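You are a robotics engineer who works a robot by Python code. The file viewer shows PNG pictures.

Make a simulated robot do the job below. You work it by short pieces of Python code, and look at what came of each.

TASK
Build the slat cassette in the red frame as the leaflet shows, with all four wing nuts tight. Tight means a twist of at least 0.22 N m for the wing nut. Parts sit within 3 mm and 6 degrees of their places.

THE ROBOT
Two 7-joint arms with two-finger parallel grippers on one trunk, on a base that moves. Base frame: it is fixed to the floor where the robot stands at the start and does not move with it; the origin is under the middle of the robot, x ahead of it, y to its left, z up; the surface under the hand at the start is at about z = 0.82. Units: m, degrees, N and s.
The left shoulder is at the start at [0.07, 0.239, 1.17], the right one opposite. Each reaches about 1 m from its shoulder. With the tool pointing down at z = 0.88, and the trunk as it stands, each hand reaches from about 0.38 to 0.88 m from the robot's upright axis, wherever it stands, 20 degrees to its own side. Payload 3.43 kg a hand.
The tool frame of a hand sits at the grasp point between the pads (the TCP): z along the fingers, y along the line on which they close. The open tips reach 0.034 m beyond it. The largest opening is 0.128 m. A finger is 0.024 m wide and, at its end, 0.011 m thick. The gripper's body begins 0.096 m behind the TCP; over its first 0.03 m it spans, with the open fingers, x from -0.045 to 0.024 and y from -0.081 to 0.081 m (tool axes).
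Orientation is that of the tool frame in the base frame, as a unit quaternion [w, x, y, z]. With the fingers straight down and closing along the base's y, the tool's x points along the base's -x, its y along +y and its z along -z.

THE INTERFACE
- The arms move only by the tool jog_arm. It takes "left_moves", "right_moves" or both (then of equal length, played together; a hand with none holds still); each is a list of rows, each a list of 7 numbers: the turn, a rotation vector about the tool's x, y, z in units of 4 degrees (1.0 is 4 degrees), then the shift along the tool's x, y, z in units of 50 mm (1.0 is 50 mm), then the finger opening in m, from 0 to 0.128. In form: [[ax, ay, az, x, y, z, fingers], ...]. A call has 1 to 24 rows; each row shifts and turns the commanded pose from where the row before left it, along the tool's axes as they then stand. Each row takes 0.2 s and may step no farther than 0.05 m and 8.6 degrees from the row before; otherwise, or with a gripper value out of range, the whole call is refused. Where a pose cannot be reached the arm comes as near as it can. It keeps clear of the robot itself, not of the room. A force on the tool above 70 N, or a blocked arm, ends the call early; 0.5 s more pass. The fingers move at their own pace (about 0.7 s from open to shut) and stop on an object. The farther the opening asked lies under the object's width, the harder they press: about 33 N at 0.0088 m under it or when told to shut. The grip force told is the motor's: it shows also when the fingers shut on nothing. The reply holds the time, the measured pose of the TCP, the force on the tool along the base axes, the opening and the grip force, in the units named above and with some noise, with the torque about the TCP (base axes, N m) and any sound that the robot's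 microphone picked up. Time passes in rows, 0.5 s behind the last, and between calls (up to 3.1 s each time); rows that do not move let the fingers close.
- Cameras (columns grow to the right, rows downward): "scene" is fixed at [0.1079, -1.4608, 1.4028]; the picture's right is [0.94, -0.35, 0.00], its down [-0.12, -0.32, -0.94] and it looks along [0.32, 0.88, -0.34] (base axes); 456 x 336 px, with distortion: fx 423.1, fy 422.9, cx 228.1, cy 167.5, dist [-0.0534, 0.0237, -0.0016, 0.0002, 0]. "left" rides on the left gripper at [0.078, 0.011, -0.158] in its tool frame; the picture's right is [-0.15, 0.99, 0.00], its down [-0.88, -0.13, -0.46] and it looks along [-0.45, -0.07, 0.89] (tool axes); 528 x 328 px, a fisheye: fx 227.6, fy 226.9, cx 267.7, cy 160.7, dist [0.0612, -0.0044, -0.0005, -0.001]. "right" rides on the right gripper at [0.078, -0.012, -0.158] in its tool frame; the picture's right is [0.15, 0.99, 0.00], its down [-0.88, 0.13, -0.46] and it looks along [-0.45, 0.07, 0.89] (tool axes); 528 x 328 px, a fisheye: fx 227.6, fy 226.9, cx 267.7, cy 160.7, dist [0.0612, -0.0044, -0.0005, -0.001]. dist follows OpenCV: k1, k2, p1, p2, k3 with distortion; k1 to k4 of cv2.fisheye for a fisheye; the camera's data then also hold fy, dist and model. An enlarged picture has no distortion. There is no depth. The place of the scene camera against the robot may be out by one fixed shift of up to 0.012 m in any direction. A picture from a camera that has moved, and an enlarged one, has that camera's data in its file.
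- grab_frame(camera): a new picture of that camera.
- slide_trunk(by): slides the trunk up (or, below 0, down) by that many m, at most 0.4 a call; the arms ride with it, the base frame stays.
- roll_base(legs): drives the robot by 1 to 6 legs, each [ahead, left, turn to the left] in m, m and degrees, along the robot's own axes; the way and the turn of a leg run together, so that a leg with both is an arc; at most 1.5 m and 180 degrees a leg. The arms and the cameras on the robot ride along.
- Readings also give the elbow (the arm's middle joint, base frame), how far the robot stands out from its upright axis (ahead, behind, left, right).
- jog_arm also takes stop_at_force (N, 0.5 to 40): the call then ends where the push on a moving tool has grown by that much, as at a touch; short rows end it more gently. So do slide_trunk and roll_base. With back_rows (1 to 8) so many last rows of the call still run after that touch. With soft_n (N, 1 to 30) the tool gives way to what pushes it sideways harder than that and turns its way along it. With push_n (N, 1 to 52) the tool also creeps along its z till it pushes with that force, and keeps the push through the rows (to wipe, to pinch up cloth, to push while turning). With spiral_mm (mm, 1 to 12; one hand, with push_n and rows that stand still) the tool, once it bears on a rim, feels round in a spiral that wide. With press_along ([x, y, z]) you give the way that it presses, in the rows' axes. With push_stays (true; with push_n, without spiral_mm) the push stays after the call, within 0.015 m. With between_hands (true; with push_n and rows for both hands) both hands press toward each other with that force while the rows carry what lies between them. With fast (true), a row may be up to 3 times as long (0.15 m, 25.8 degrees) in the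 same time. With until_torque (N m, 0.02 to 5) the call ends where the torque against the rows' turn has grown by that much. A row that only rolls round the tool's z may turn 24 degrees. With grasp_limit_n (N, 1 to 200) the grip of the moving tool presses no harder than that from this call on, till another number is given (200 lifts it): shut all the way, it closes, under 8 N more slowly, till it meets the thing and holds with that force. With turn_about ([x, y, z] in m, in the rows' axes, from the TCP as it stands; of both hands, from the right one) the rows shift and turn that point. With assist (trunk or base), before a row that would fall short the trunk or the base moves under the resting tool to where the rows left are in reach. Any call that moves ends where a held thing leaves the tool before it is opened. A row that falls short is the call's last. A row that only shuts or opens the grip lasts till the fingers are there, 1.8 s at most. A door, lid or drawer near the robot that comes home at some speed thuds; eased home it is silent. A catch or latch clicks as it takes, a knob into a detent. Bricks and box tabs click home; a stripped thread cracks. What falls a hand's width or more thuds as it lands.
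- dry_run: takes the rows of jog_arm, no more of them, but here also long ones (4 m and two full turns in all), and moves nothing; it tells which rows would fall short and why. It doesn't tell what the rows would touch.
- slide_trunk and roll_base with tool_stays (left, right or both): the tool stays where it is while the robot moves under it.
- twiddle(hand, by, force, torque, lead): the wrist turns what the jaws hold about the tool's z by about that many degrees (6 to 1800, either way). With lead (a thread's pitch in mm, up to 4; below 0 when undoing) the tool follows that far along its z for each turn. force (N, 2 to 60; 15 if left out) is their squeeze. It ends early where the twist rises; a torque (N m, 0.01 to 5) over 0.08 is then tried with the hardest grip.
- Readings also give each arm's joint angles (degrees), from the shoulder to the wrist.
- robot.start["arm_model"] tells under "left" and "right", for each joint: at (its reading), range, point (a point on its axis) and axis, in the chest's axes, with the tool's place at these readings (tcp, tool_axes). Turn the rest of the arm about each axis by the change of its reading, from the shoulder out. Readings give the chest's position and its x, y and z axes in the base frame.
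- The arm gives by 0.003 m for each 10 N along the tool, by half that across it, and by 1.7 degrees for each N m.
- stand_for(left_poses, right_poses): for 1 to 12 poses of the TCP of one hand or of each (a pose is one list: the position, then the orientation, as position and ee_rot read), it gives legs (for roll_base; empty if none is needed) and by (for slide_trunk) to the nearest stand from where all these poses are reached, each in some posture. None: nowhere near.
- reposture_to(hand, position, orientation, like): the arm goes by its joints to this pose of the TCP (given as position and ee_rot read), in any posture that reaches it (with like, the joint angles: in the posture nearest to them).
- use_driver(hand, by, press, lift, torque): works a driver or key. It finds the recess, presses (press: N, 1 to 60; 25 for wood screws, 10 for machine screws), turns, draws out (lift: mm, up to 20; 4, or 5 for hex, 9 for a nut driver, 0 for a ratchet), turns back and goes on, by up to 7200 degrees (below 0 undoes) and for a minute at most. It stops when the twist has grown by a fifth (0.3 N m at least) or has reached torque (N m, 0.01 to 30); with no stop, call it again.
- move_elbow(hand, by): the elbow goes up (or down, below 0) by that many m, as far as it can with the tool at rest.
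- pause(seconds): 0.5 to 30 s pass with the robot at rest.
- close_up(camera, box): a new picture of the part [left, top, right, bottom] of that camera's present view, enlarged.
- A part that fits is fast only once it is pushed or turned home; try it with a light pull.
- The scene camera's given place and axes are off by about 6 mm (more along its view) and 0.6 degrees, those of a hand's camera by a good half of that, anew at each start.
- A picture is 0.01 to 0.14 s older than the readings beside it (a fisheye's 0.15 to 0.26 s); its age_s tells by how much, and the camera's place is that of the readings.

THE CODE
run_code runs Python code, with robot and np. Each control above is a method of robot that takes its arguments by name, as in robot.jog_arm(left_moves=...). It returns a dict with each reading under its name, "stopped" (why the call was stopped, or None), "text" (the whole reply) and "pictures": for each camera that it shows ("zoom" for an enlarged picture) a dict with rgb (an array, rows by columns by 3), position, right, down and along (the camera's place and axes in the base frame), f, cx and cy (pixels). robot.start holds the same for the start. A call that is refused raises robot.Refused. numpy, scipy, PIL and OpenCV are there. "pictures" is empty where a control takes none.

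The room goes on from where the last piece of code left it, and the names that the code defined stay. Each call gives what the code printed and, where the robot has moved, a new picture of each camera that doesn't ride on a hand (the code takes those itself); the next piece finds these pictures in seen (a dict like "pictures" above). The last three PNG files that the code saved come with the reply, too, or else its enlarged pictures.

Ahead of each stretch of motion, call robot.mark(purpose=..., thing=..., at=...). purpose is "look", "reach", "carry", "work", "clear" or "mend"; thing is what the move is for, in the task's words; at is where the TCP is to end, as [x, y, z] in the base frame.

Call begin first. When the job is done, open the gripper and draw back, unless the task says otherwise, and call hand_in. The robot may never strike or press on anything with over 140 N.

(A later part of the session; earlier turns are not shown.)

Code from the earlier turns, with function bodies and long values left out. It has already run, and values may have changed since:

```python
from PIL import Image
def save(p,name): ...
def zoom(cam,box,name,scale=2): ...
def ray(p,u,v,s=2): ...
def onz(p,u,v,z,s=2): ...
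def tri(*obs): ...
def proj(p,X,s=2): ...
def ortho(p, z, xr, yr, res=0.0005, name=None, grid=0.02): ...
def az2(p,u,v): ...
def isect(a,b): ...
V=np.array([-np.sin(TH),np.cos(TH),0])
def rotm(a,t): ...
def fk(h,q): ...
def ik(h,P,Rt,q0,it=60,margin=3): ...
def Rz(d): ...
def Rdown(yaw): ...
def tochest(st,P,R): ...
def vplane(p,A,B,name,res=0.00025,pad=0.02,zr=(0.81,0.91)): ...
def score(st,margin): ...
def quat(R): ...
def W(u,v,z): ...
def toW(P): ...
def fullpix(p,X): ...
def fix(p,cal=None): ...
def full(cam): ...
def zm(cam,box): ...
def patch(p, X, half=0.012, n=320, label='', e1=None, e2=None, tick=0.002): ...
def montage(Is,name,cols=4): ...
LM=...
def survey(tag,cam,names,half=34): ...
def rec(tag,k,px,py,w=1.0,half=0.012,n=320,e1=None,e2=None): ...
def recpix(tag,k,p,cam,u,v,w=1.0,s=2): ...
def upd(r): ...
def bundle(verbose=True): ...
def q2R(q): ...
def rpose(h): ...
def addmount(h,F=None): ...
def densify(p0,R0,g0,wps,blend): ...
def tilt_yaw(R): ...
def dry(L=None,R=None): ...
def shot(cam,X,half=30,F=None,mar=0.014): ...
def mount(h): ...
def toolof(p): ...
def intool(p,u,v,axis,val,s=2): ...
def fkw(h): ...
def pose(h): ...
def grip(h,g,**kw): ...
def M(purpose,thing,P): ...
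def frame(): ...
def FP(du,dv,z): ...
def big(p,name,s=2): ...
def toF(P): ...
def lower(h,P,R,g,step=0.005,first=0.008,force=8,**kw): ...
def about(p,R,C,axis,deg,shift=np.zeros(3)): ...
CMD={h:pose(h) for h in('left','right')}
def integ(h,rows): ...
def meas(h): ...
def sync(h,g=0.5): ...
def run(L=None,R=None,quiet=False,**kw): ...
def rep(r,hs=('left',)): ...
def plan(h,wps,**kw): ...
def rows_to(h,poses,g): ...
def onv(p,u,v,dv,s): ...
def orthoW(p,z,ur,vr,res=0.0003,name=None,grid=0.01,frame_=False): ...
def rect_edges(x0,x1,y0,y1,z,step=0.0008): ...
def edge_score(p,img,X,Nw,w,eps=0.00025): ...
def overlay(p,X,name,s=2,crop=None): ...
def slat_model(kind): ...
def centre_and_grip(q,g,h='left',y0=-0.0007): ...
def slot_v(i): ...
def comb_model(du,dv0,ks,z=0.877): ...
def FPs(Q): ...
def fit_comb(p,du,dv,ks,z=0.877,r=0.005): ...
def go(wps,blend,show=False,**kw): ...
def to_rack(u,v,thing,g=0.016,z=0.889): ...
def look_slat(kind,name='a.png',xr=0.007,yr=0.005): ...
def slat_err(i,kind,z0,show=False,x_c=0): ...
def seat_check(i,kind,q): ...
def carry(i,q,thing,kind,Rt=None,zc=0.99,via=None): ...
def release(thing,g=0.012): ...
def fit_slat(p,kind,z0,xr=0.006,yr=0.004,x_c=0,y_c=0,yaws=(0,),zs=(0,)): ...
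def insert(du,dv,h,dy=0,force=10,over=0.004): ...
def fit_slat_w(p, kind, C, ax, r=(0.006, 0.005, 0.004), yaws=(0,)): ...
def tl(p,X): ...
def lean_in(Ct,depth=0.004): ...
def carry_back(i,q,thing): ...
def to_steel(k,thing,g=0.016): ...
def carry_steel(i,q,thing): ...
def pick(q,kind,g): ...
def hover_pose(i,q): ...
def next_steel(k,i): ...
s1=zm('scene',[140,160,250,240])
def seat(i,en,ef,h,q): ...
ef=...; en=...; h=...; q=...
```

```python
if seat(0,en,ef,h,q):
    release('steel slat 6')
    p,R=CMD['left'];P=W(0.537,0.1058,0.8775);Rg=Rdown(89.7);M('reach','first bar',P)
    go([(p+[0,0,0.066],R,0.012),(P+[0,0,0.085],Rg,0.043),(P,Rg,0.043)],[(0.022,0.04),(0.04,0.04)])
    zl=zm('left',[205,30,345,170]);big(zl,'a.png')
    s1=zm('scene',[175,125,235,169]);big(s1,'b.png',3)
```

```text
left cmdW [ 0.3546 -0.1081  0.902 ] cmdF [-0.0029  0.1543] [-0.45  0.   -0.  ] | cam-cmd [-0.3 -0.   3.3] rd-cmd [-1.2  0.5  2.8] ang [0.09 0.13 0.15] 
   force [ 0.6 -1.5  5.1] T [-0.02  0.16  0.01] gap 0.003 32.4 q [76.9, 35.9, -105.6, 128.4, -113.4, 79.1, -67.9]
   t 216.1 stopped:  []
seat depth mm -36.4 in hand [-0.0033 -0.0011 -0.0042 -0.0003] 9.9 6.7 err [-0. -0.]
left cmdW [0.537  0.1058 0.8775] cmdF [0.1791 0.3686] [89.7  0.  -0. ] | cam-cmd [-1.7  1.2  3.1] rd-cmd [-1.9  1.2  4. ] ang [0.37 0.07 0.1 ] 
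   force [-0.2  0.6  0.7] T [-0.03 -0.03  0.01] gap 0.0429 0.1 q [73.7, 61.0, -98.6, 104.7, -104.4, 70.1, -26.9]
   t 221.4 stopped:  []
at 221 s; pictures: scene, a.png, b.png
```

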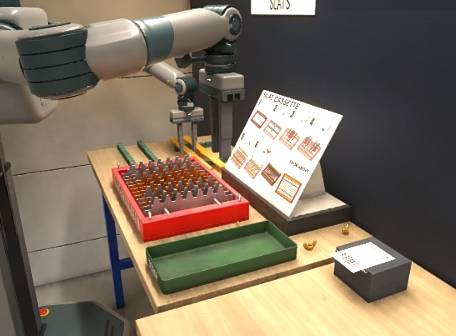

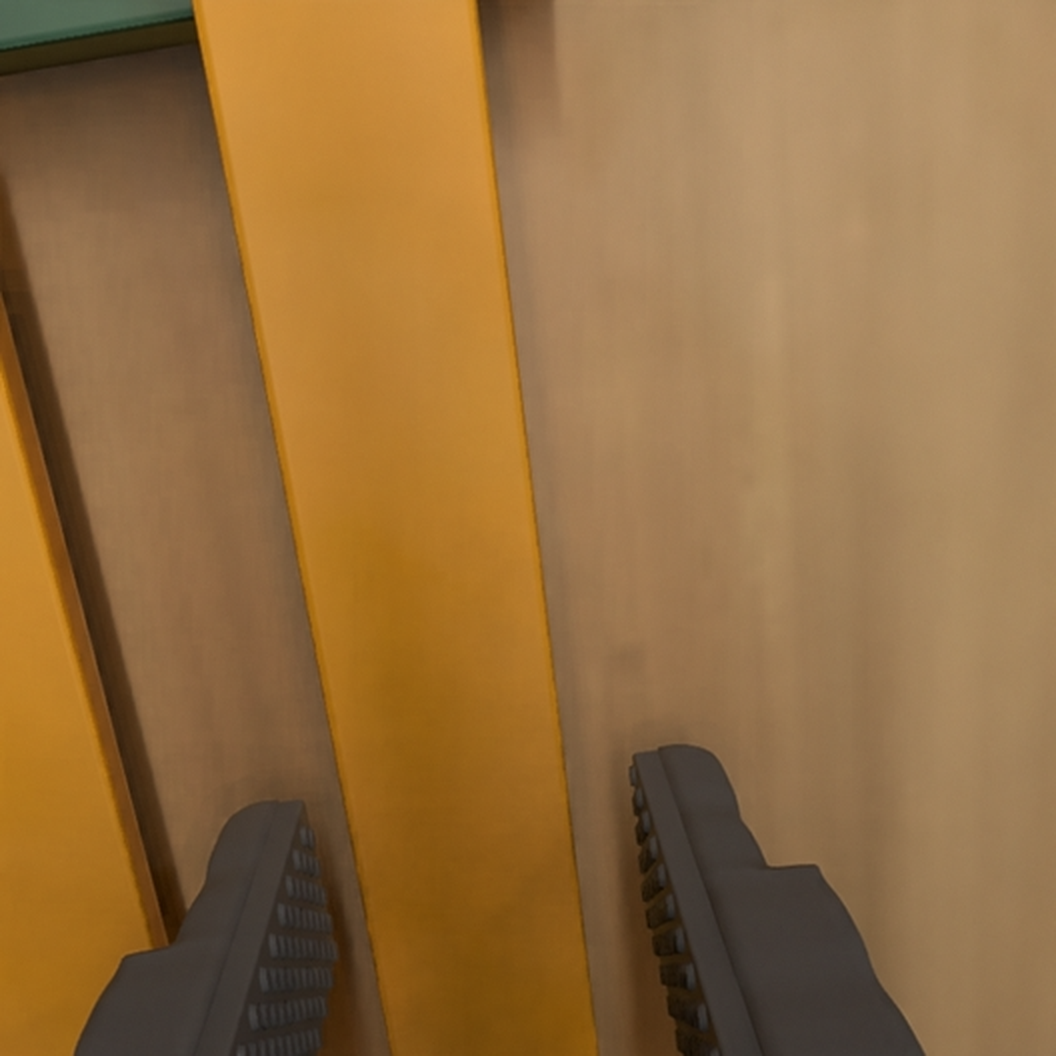

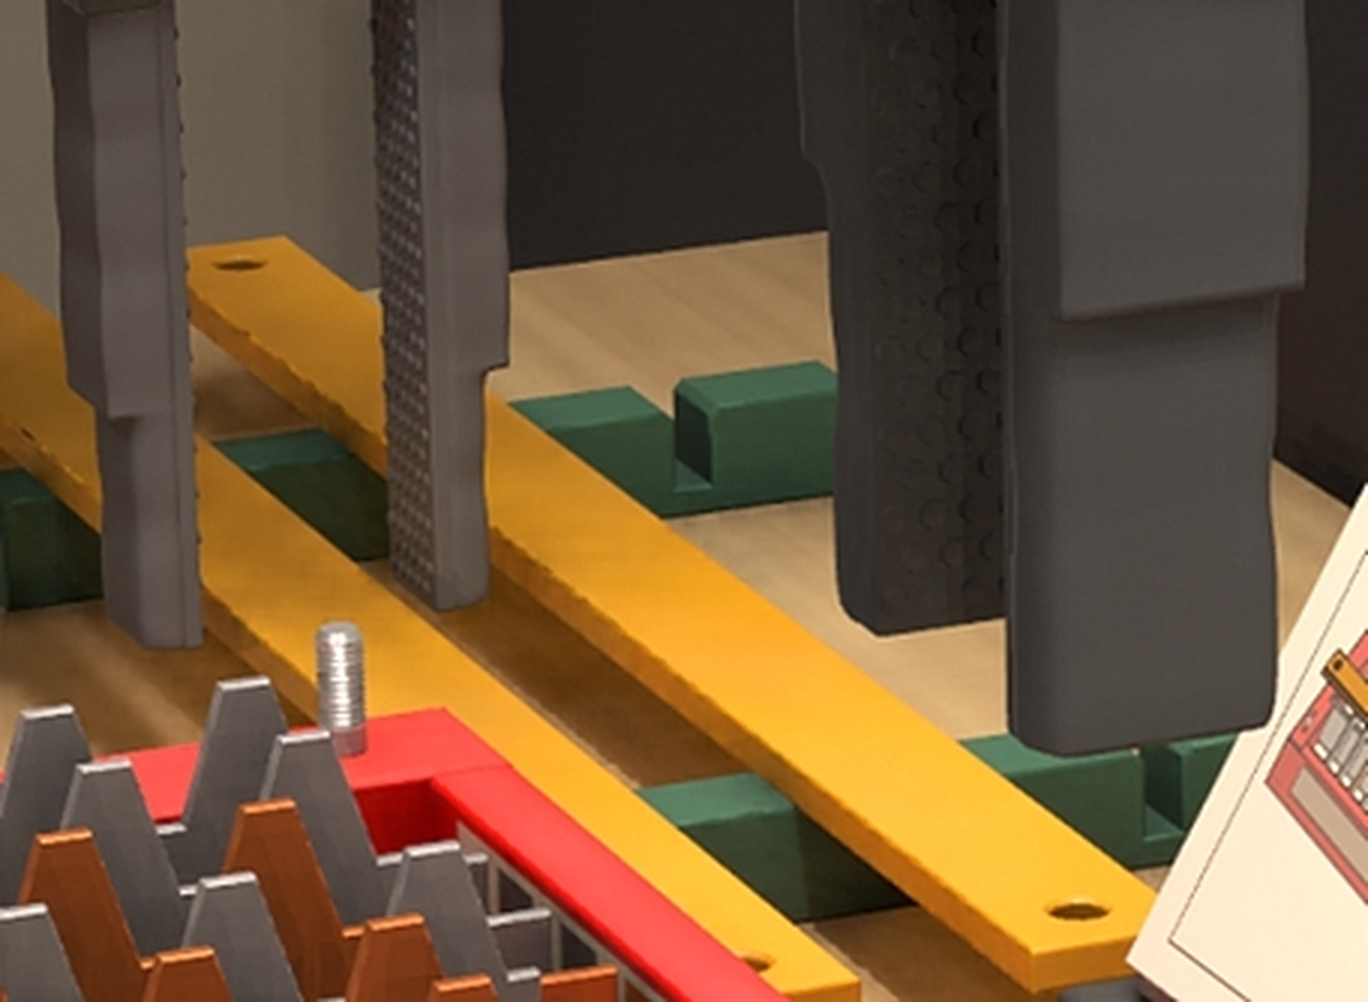

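```python
for uv in [(345,795),(567,765),(205,50),(481,50)]:print(intool(zl,*uv,2,0.029))
p,R=CMD['left']
r=run(rows_to('left',[(p+R@np.array([0,-0.0012,0.0015]),R)],0.043)+[[0,0,0,0,0,0,0.0]])
def hole_patch(z=0.0275,x=0.2095):
    P,R=pose('left');X=P+R@np.array([x,-0.001,z]);ph_=shot('left',X,30,mar=0.02)
    return ph_,X,patch(ph_,X,half=0.016,n=480,e1=R[:,0],e2=-R[:,1],label='right = tool x, down = tool y')
ph_,X,I=hole_patch();I.save('a.png')
s1=zm('scene',[175,125,235,169]);big(s1,'b.png',2)
```

```text
[ 0.0136 -0.0167  0.029 ]
[0.0135 0.0126 0.029 ]
[ 0.0977 -0.0164  0.029 ]
[0.0935 0.0126 0.029 ]
left cmdW [0.5382 0.1058 0.876 ] cmdF [0.1803 0.3686] [89.7  0.  -0. ] | cam-cmd [-1.7 -0.4  6. ] rd-cmd [-2.3 -0.4  4.5] ang [ 0.22 -0.05  0.09] 
   force [0.4 1.7 4.3] T [0.02 0.05 0.01] gap 0.0298 33.4 q [73.6, 60.7, -98.5, 104.3, -104.2, 70.1, -27.2]
   t 222.1 stopped:  []
at 222 s; pictures: scene, a.png, b.png
```

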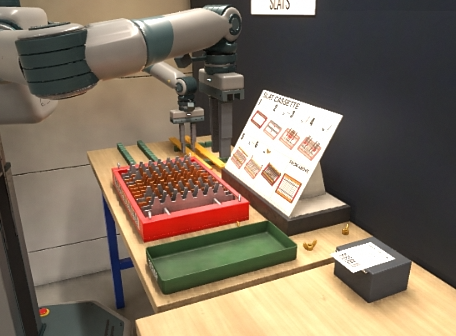

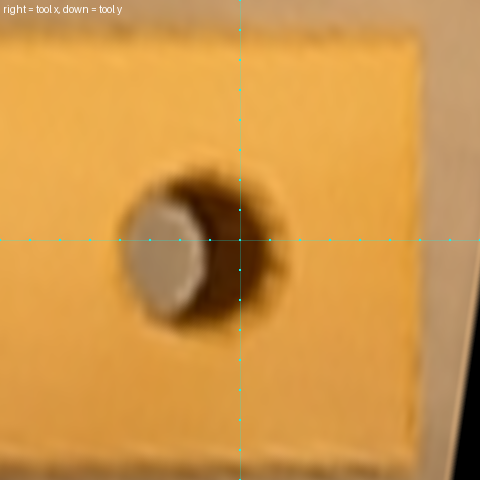

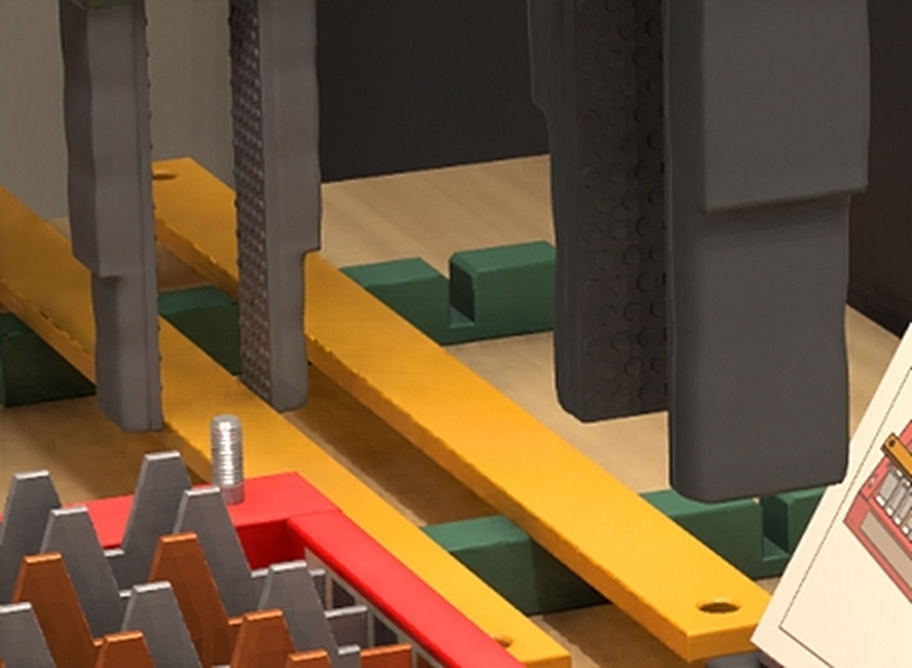

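```python
p,R=CMD['left'];Rt=Rdown(89.6);Pd=FP(-0.1316,-0.0022,0.938);M('carry','first bar',FP(-0.1316,-0.0022,0.924))
P1=p.copy();P1[2]=0.975;P2=Pd.copy();P2[2]=0.975
go([(P1,R,0),(W(0.37,-0.03,0.975),Rt,0),(P2,Rt,0),(Pd,Rt,0)],[(0.035,0.04),0.12,(0.03,0.018)],v=0.04,e0=3,e1=3)
def bar_look(du):
    a1=shot('right',FP(du,-0.2095,0.902),14,mar=0.0);big(a1,'a.png')
    sR=shot('scene',FP(du,-0.2095,0.902),20);sL=shot('scene',FP(du,0.2095,0.902),20)
    I=Image.new('RGB',(1368,1002));A=Image.fromarray(sR['rgb']).resize((1368,1002),Image.LANCZOS);B=Image.fromarray(sL['rgb']).resize((1368,1002),Image.LANCZOS)
    I.paste(A.crop((342,0,1026,1002)),(0,0));I.paste(B.crop((342,0,1026,1002)),(684,0));I.save('b.png')
    ph_,X,I=hole_patch(0.029);I.save('c.png');return a1,sR,sL,ph_,X
a1,sR,sL,ph_,X=bar_look(-0.1307)
```

```text
left cmdW [ 0.2254 -0.2643  0.938 ] cmdF [-0.1316 -0.0022] [89.6  0.  -0. ] | cam-cmd [-2.1 -0.1 -0.4] rd-cmd [-1.3 -1.3 -0.1] ang [ 0.32  0.25 -0.07] 
   force [-0.7 -0.2 -7.5] T [-0.05 -0.03  0.01] gap 0.0298 32.9 q [72.6, 6.8, -98.9, 125.7, -110.9, 91.6, 46.0]
   t 226.9 stopped:  []
at 227 s; pictures: scene, a.png, b.png, c.png
```

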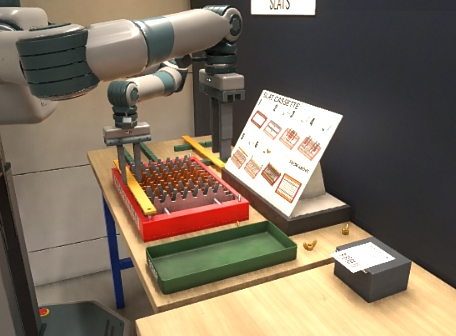

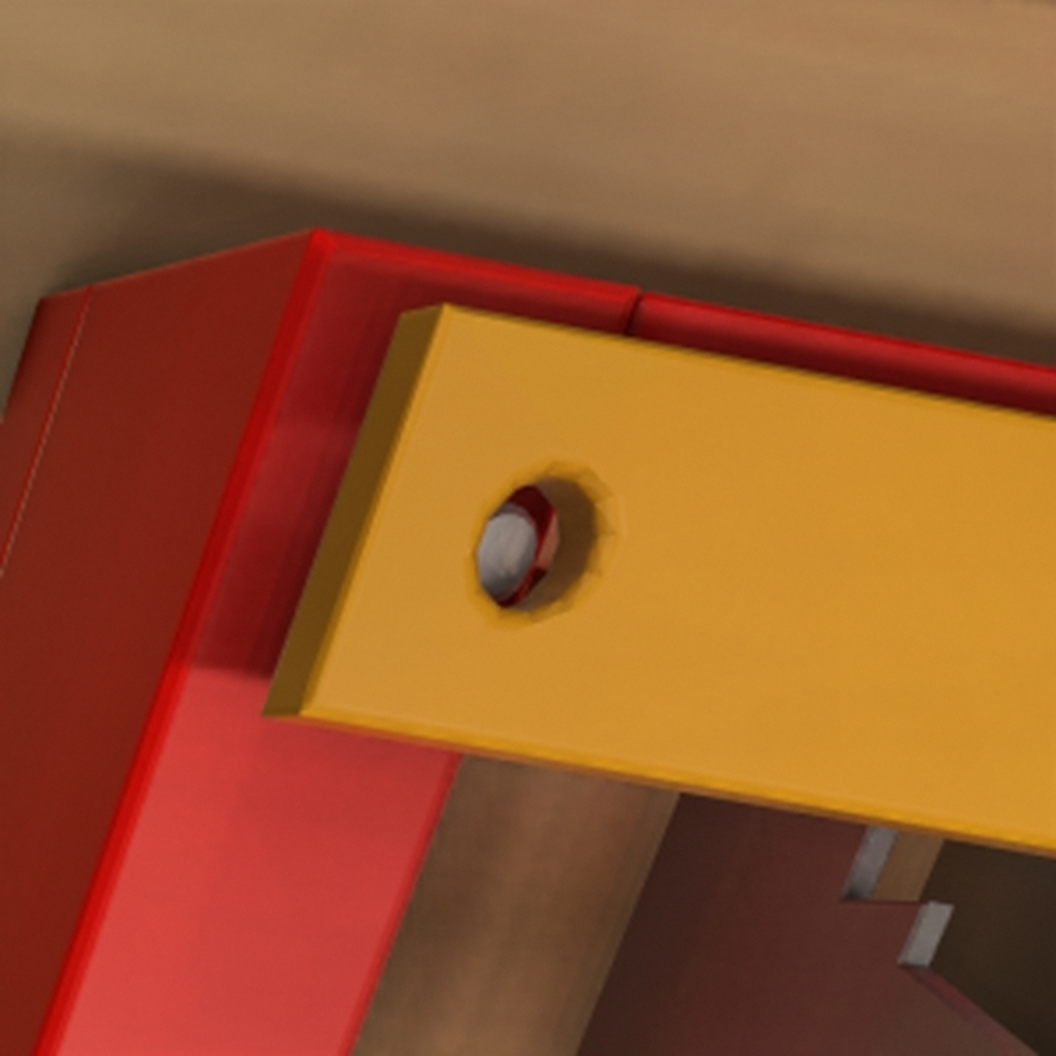

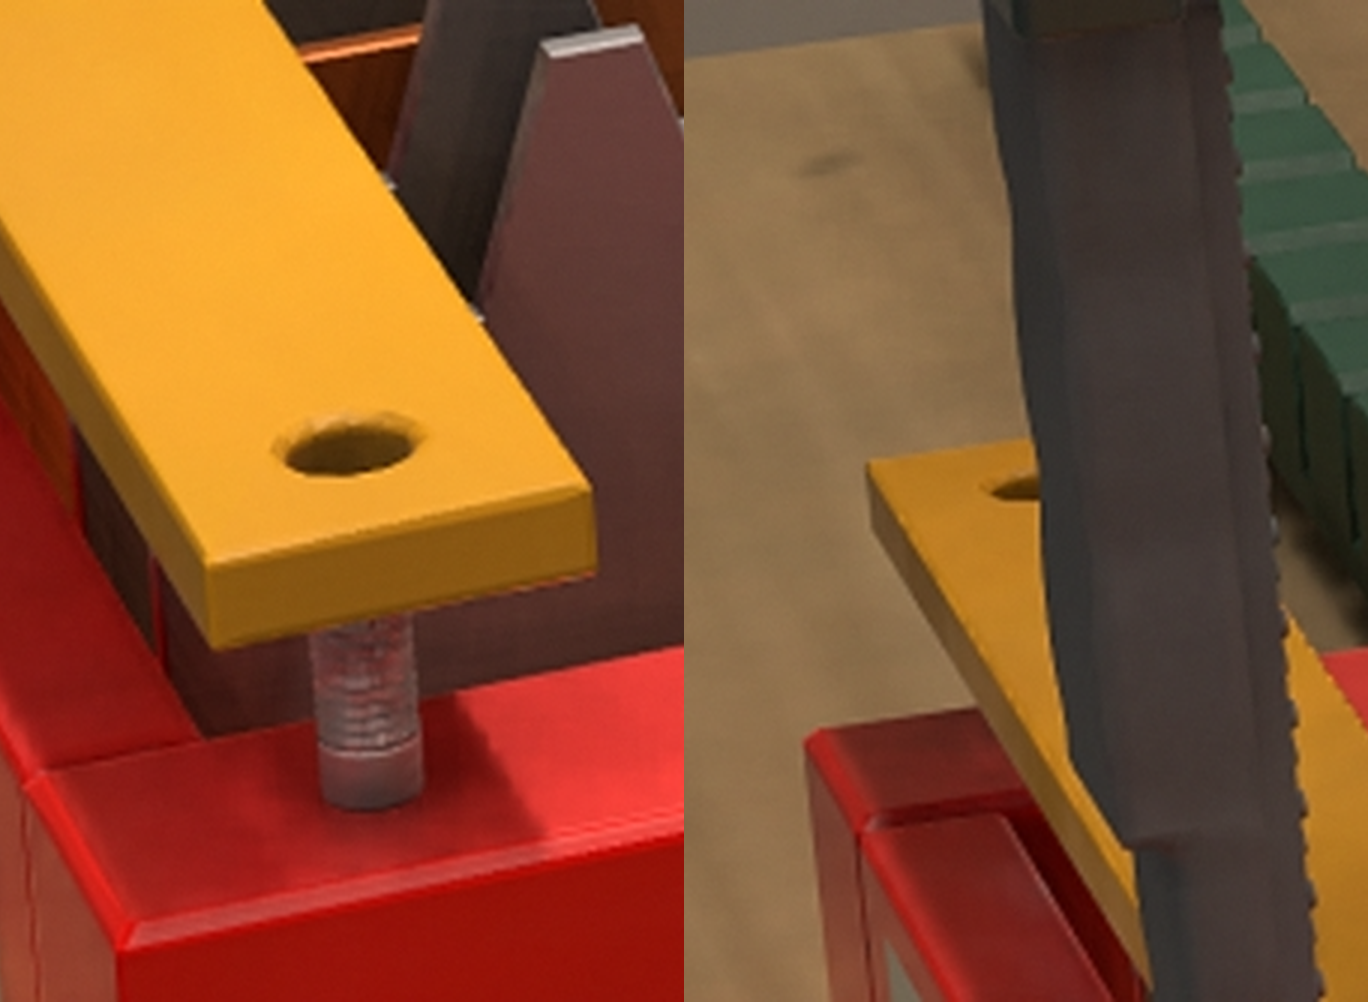

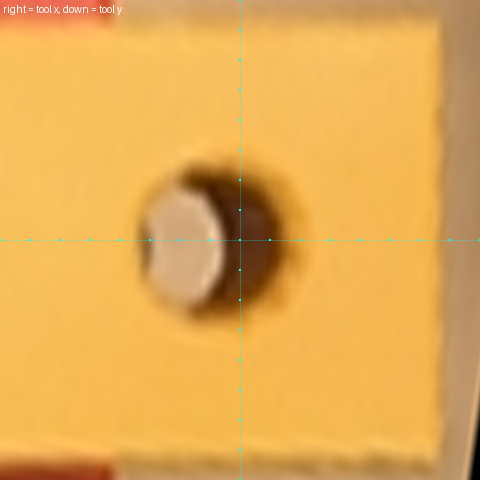

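```python
H,e=tri((fix(a1),548,544),(fix(sR),692,442,3));print('hole',toF(H),e,'stud',toF(LM['sNR']),'stud seen',toF(onz(fix(a1),500,550,0.9)))
Cn,e=tri((fix(a1),444,305),(fix(sR),552,565,3));Cf,e2=tri((fix(a1),300,712),(fix(sR),931,486,3));print('corners',toF(Cn),toF(Cf),e,e2)
print('left corner',onv(sL,526,463,toF(Cn)[1]+0.449,3),'frame corner L',onv(sL,470,733,0.2245,3))
print('stud base R',toF(onz(fix(sR),373+342,790,0.879,3)),'frame corner R',toF(onz(fix(sR),128+342,935,0.879,3)),toF(onz(fix(a1),320,238,0.879)))
```

```text
hole [-0.1311 -0.2119  0.91  ] [0.0, 0.0] stud [-0.1308 -0.2095  0.9   ] stud seen [-0.1314 -0.2105  0.9   ]
corners [-0.1459 -0.2272  0.9096] [-0.1165 -0.2273  0.91  ] [0.0001, 0.0001] [0.0001, 0.0001]
left corner [-0.1461  0.2214  0.9076] frame corner L [-0.1542  0.2241  0.8785]
stud base R [-0.1309 -0.2094  0.879 ] frame corner R [-0.1539 -0.2249  0.879 ] [-0.1541 -0.2253  0.879 ]
at 227 s; pictures: none, as the robot has not moved
```

```python
p,R=CMD['left'];p1=p+V*0.0012
ps=[(p1-[0,0,z],R) for z in(0.0008,0.002,0.004,0.0065,0.009,0.0115,0.013)]
r=run(rows_to('left',ps,0.0),stop_at_force=6)
a1=shot('right',FP(-0.1307,-0.2095,0.902),14,mar=0.0);save(a1,'a.png')
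s1=zm('scene',[100,145,190,225]);big(s1,'b.png',3)
```

```text
left cmdW [ 0.2254 -0.2631  0.925 ] cmdF [-0.1316 -0.001 ] [89.6  0.  -0. ] | cam-cmd [-0.7 -0.2  1.3] rd-cmd [-0.7  0.2  0.7] ang [ 0.27  0.23 -0.05] 
   force [-0.2 -0.1 -8.3] T [-0.02  0.   -0.01] gap 0.0298 32.4 q [71.6, 7.2, -100.1, 125.2, -112.5, 90.9, 45.5]
   t 228.8 stopped:  []
at 229 s; pictures: scene, a.png, b.png
```

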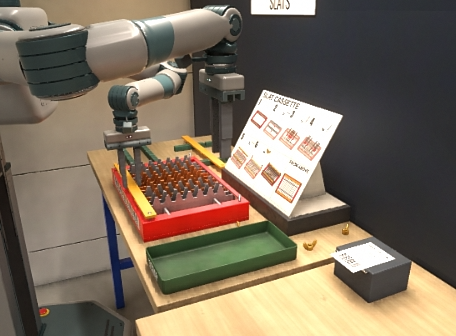

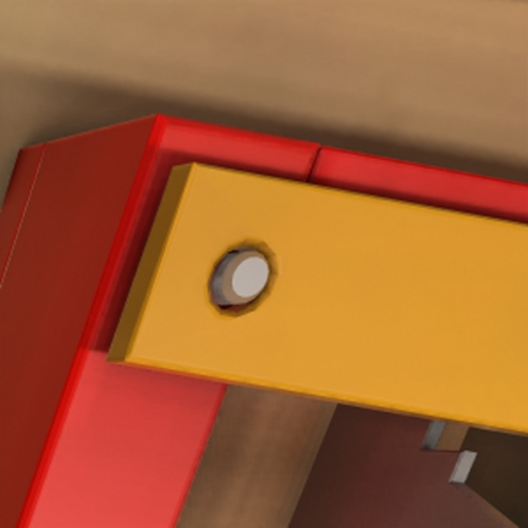

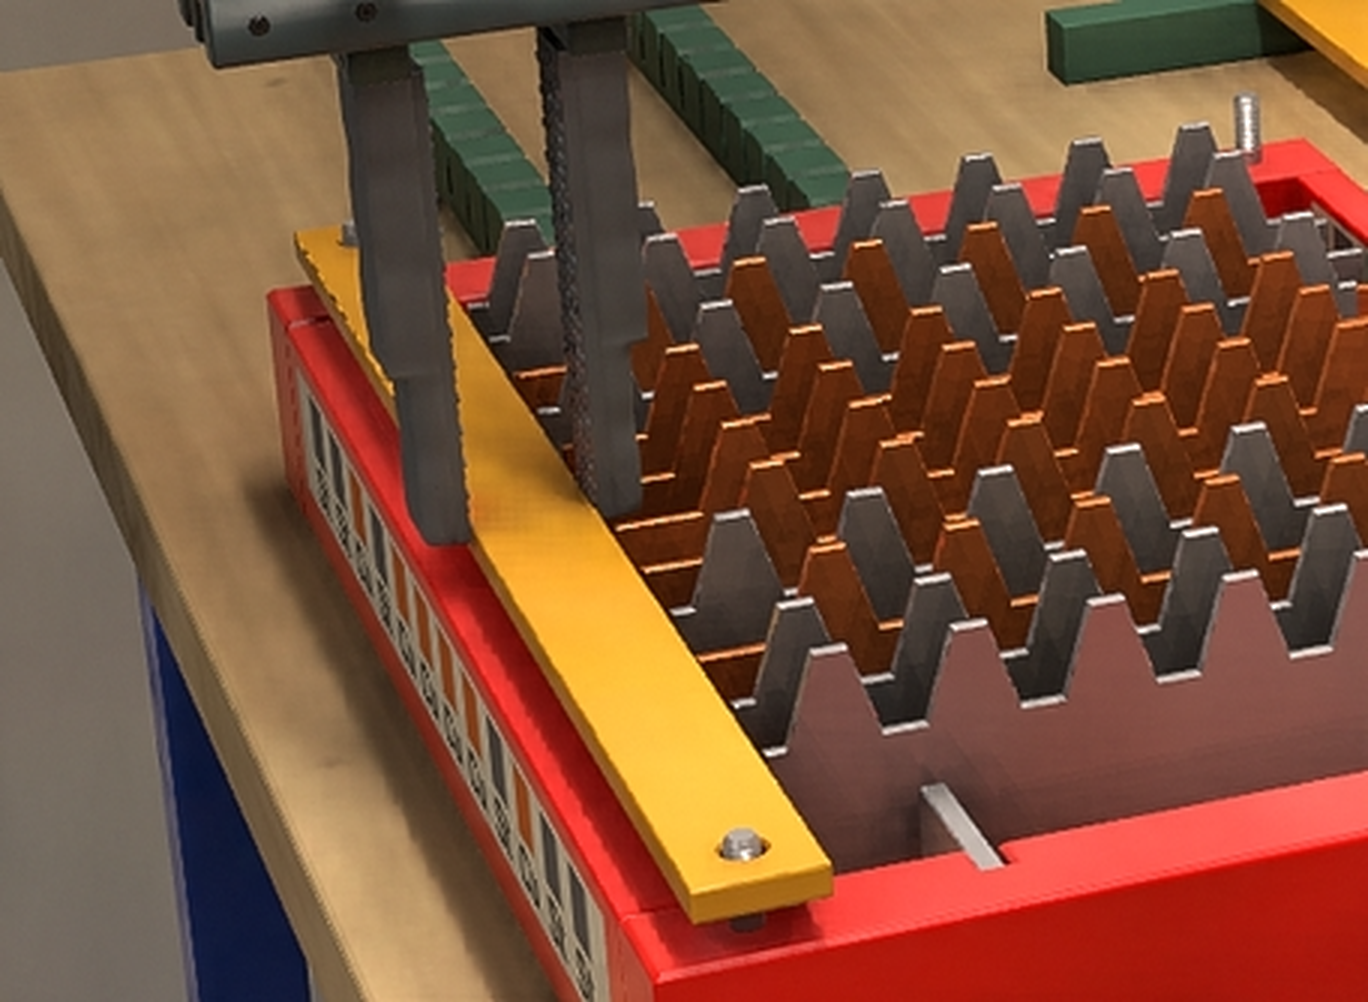

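```python
p,R=CMD['left']
r=run(rows_to('left',[(p+V*0.0004-[0,0,0.003*k],R) for k in range(1,5)],0.0),stop_at_force=5)
s1=zm('scene',[100,145,190,225]);big(s1,'b.png',3)
```

```text
left cmdW [ 0.2254 -0.2627  0.9221] cmdF [-0.1316 -0.0006] [89.6  0.  -0. ] | cam-cmd [-0.5  0.6 -0.2] rd-cmd [-0.3 -0.1  0.2] ang [ 0.26  0.19 -0.03] 
   force [-0.7 -0.4 -7.7] T [-0.03 -0.01  0.01] gap 0.0298 33.0 q [71.3, 7.3, -100.2, 125.1, -112.7, 90.9, 45.3]
   t 229.8 stopped: stopped in row 3 (left hand): the force on the tool changed by as much as was asked; the c []
at 230 s; pictures: scene, b.png
```

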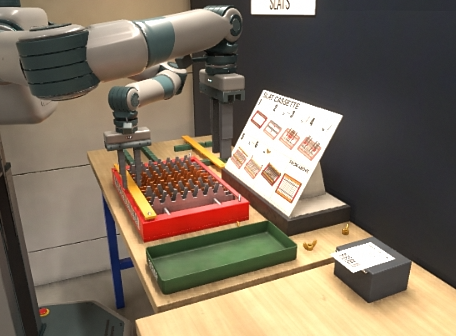

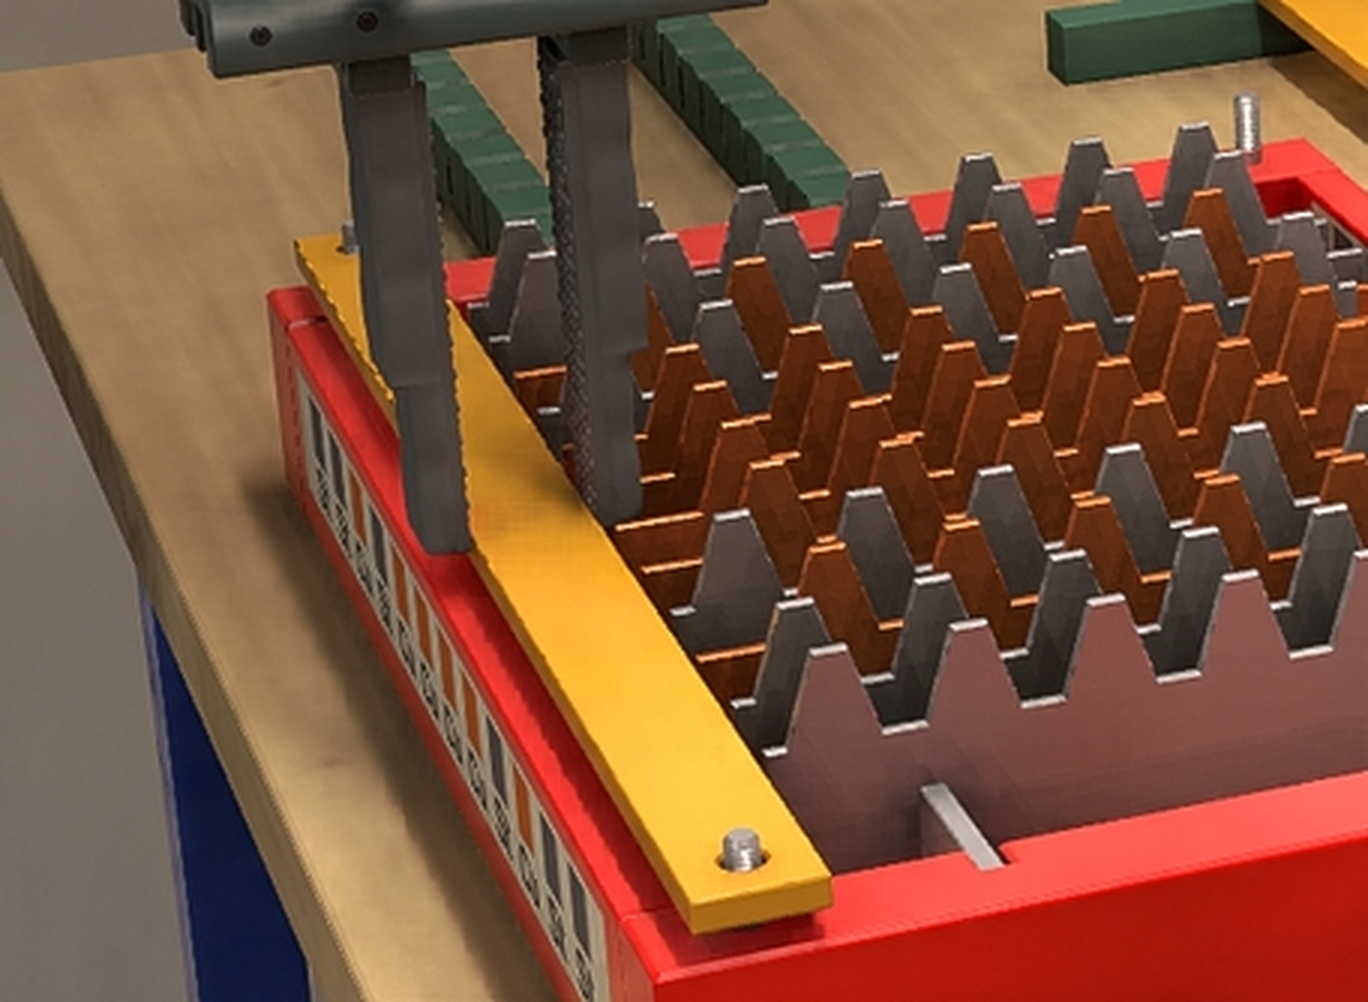

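```python
release('first bar',0.036)
s1=zm('scene',[100,145,190,225]);big(s1,'b.png',3)
p,R=CMD['left'];P=W(0.5978,0.1072,0.8762);Rg=Rdown(89.6);M('reach','second bar',P)
go([(p+[0,0,0.055],R,0.036),(P+[0,0,0.095],Rg,0.043),(P,Rg,0.043)],[(0.03,0.03),(0.06,0.045)])
zl=zm('left',[205,30,345,170]);big(zl,'a.png',1)
s2=zm('scene',[180,120,240,164]);big(s2,'c.png',2)
```

```text
left cmdW [0.5978 0.1072 0.8762] cmdF [0.2399 0.3702] [89.6  0.  -0. ] | cam-cmd [-2.3  2.5  4.4] rd-cmd [-2.6  2.6  3.9] ang [ 0.09 -0.06 -0.  ] 
   force [-0.6 -0.4 -0.3] T [-0.02 -0.02  0.03] gap 0.0428 0.1 q [73.1, 56.8, -95.3, 92.2, -100.5, 71.0, -36.6]
   t 235.0 stopped:  []
at 235 s; pictures: scene, b.png, a.png, c.png
```

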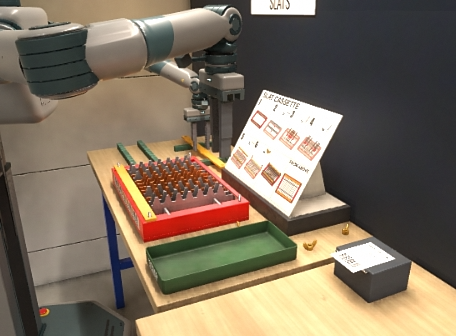

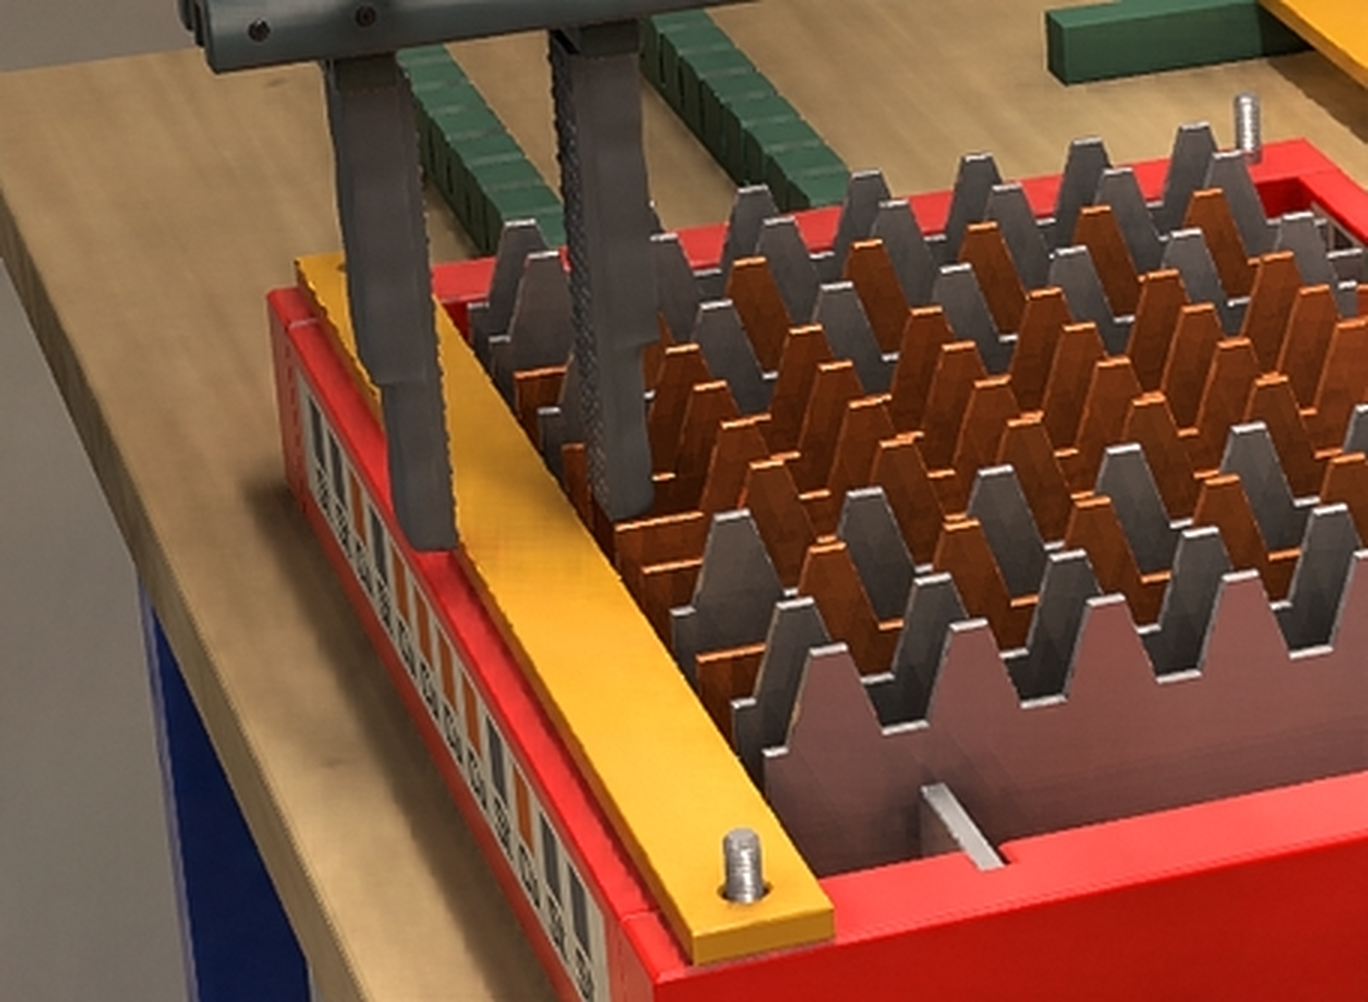

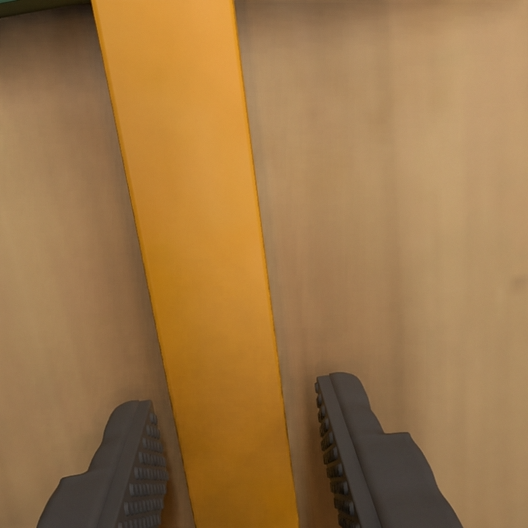

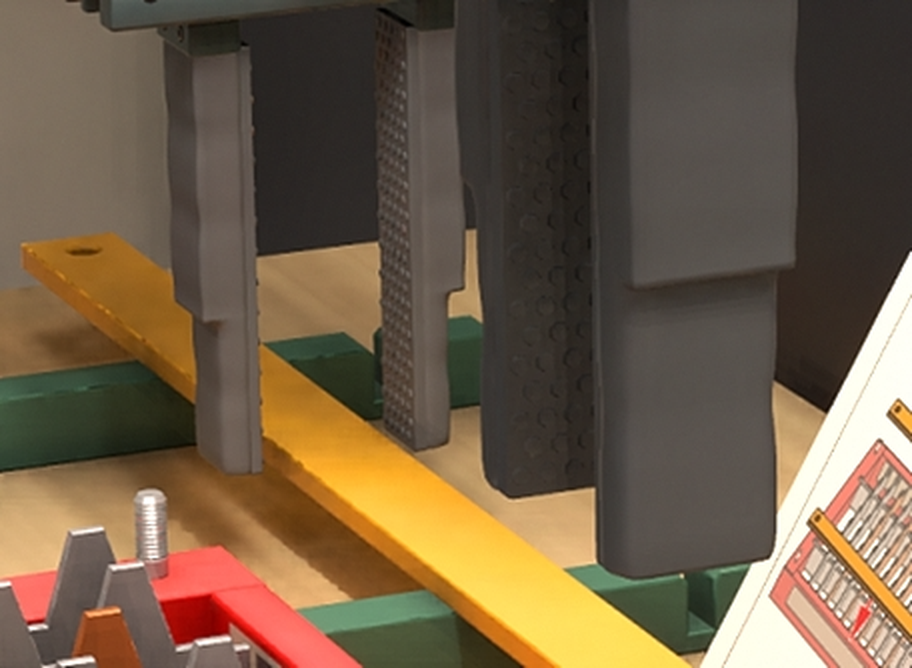

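```python
p,R=CMD['left']
r=run(rows_to('left',[(p+R@np.array([0.0015,-0.0015,0.003]),R)],0.043),quiet=True)
r=grip('left',0.0)
ph_,X,I=hole_patch(0.028);I.save('a.png')
s2=zm('scene',[180,120,240,164]);big(s2,'c.png',2)
```

```text
left cmdW [0.5993 0.1057 0.8732] cmdF [0.2413 0.3687] [89.6  0.  -0. ] | cam-cmd [-0.8  1.7  5. ] rd-cmd [-2.2  3.1  4. ] ang [-0.   -0.12 -0.03] 
   force [-0.4 -1.  -0.3] T [-0.04 -0.05 -0.03] gap 0.0297 33.0 q [72.9, 56.3, -95.3, 91.6, -100.6, 70.8, -36.7]
   t 236.2 stopped:  []
at 236 s; pictures: scene, a.png, c.png
```

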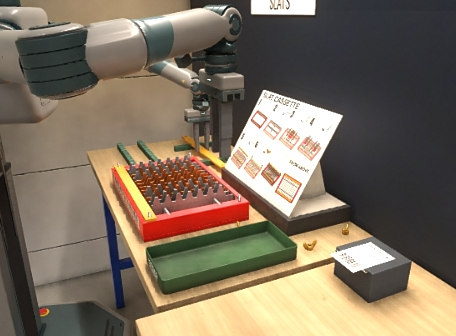

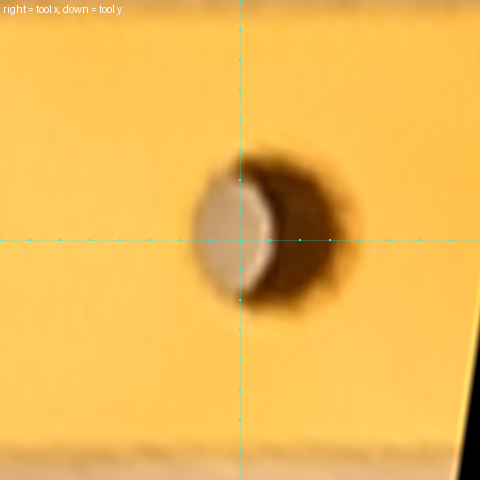

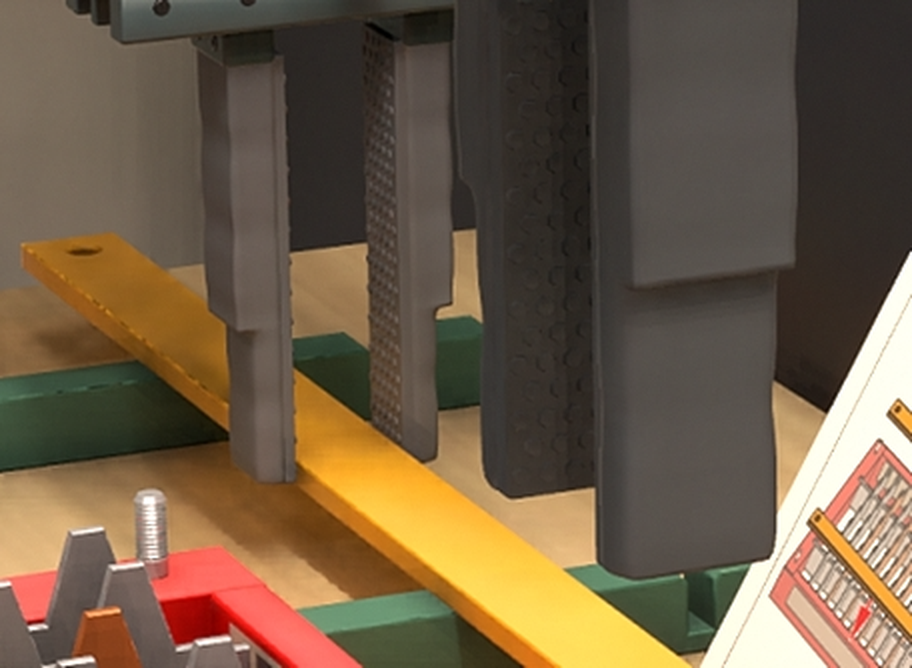

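```python
p,R=CMD['left'];Rt=Rdown(89.65);Pd=FP(0.1295,0.003,0.9385);M('carry','second bar',FP(0.1295,0.003,0.922))
P1=p.copy();P1[2]=0.97;P2=Pd.copy();P2[2]=0.97
go([(P1,R,0),(W(0.50,0.03,0.97),Rt,0),(P2,Rt,0),(Pd,Rt,0)],[(0.035,0.03),0.07,(0.03,0.018)],v=0.04,e0=3,e1=3)
a1,sR,sL,ph_,X=bar_look(0.1307)
```

```text
left cmdW [ 0.4865 -0.2597  0.9385] cmdF [0.1295 0.003 ] [89.65  0.   -0.  ] | cam-cmd [-1.   0.6  3.1] rd-cmd [-0.1  0.9  1.9] ang [0.25 0.07 0.32] 
   force [ 0.2  0.7 -8.2] T [-0.01 -0.02 -0.03] gap 0.0297 32.6 q [78.8, 18.6, -94.2, 94.1, -101.6, 83.2, 2.7]
   t 240.5 stopped:  []
at 241 s; pictures: scene, a.png, b.png, c.png
```

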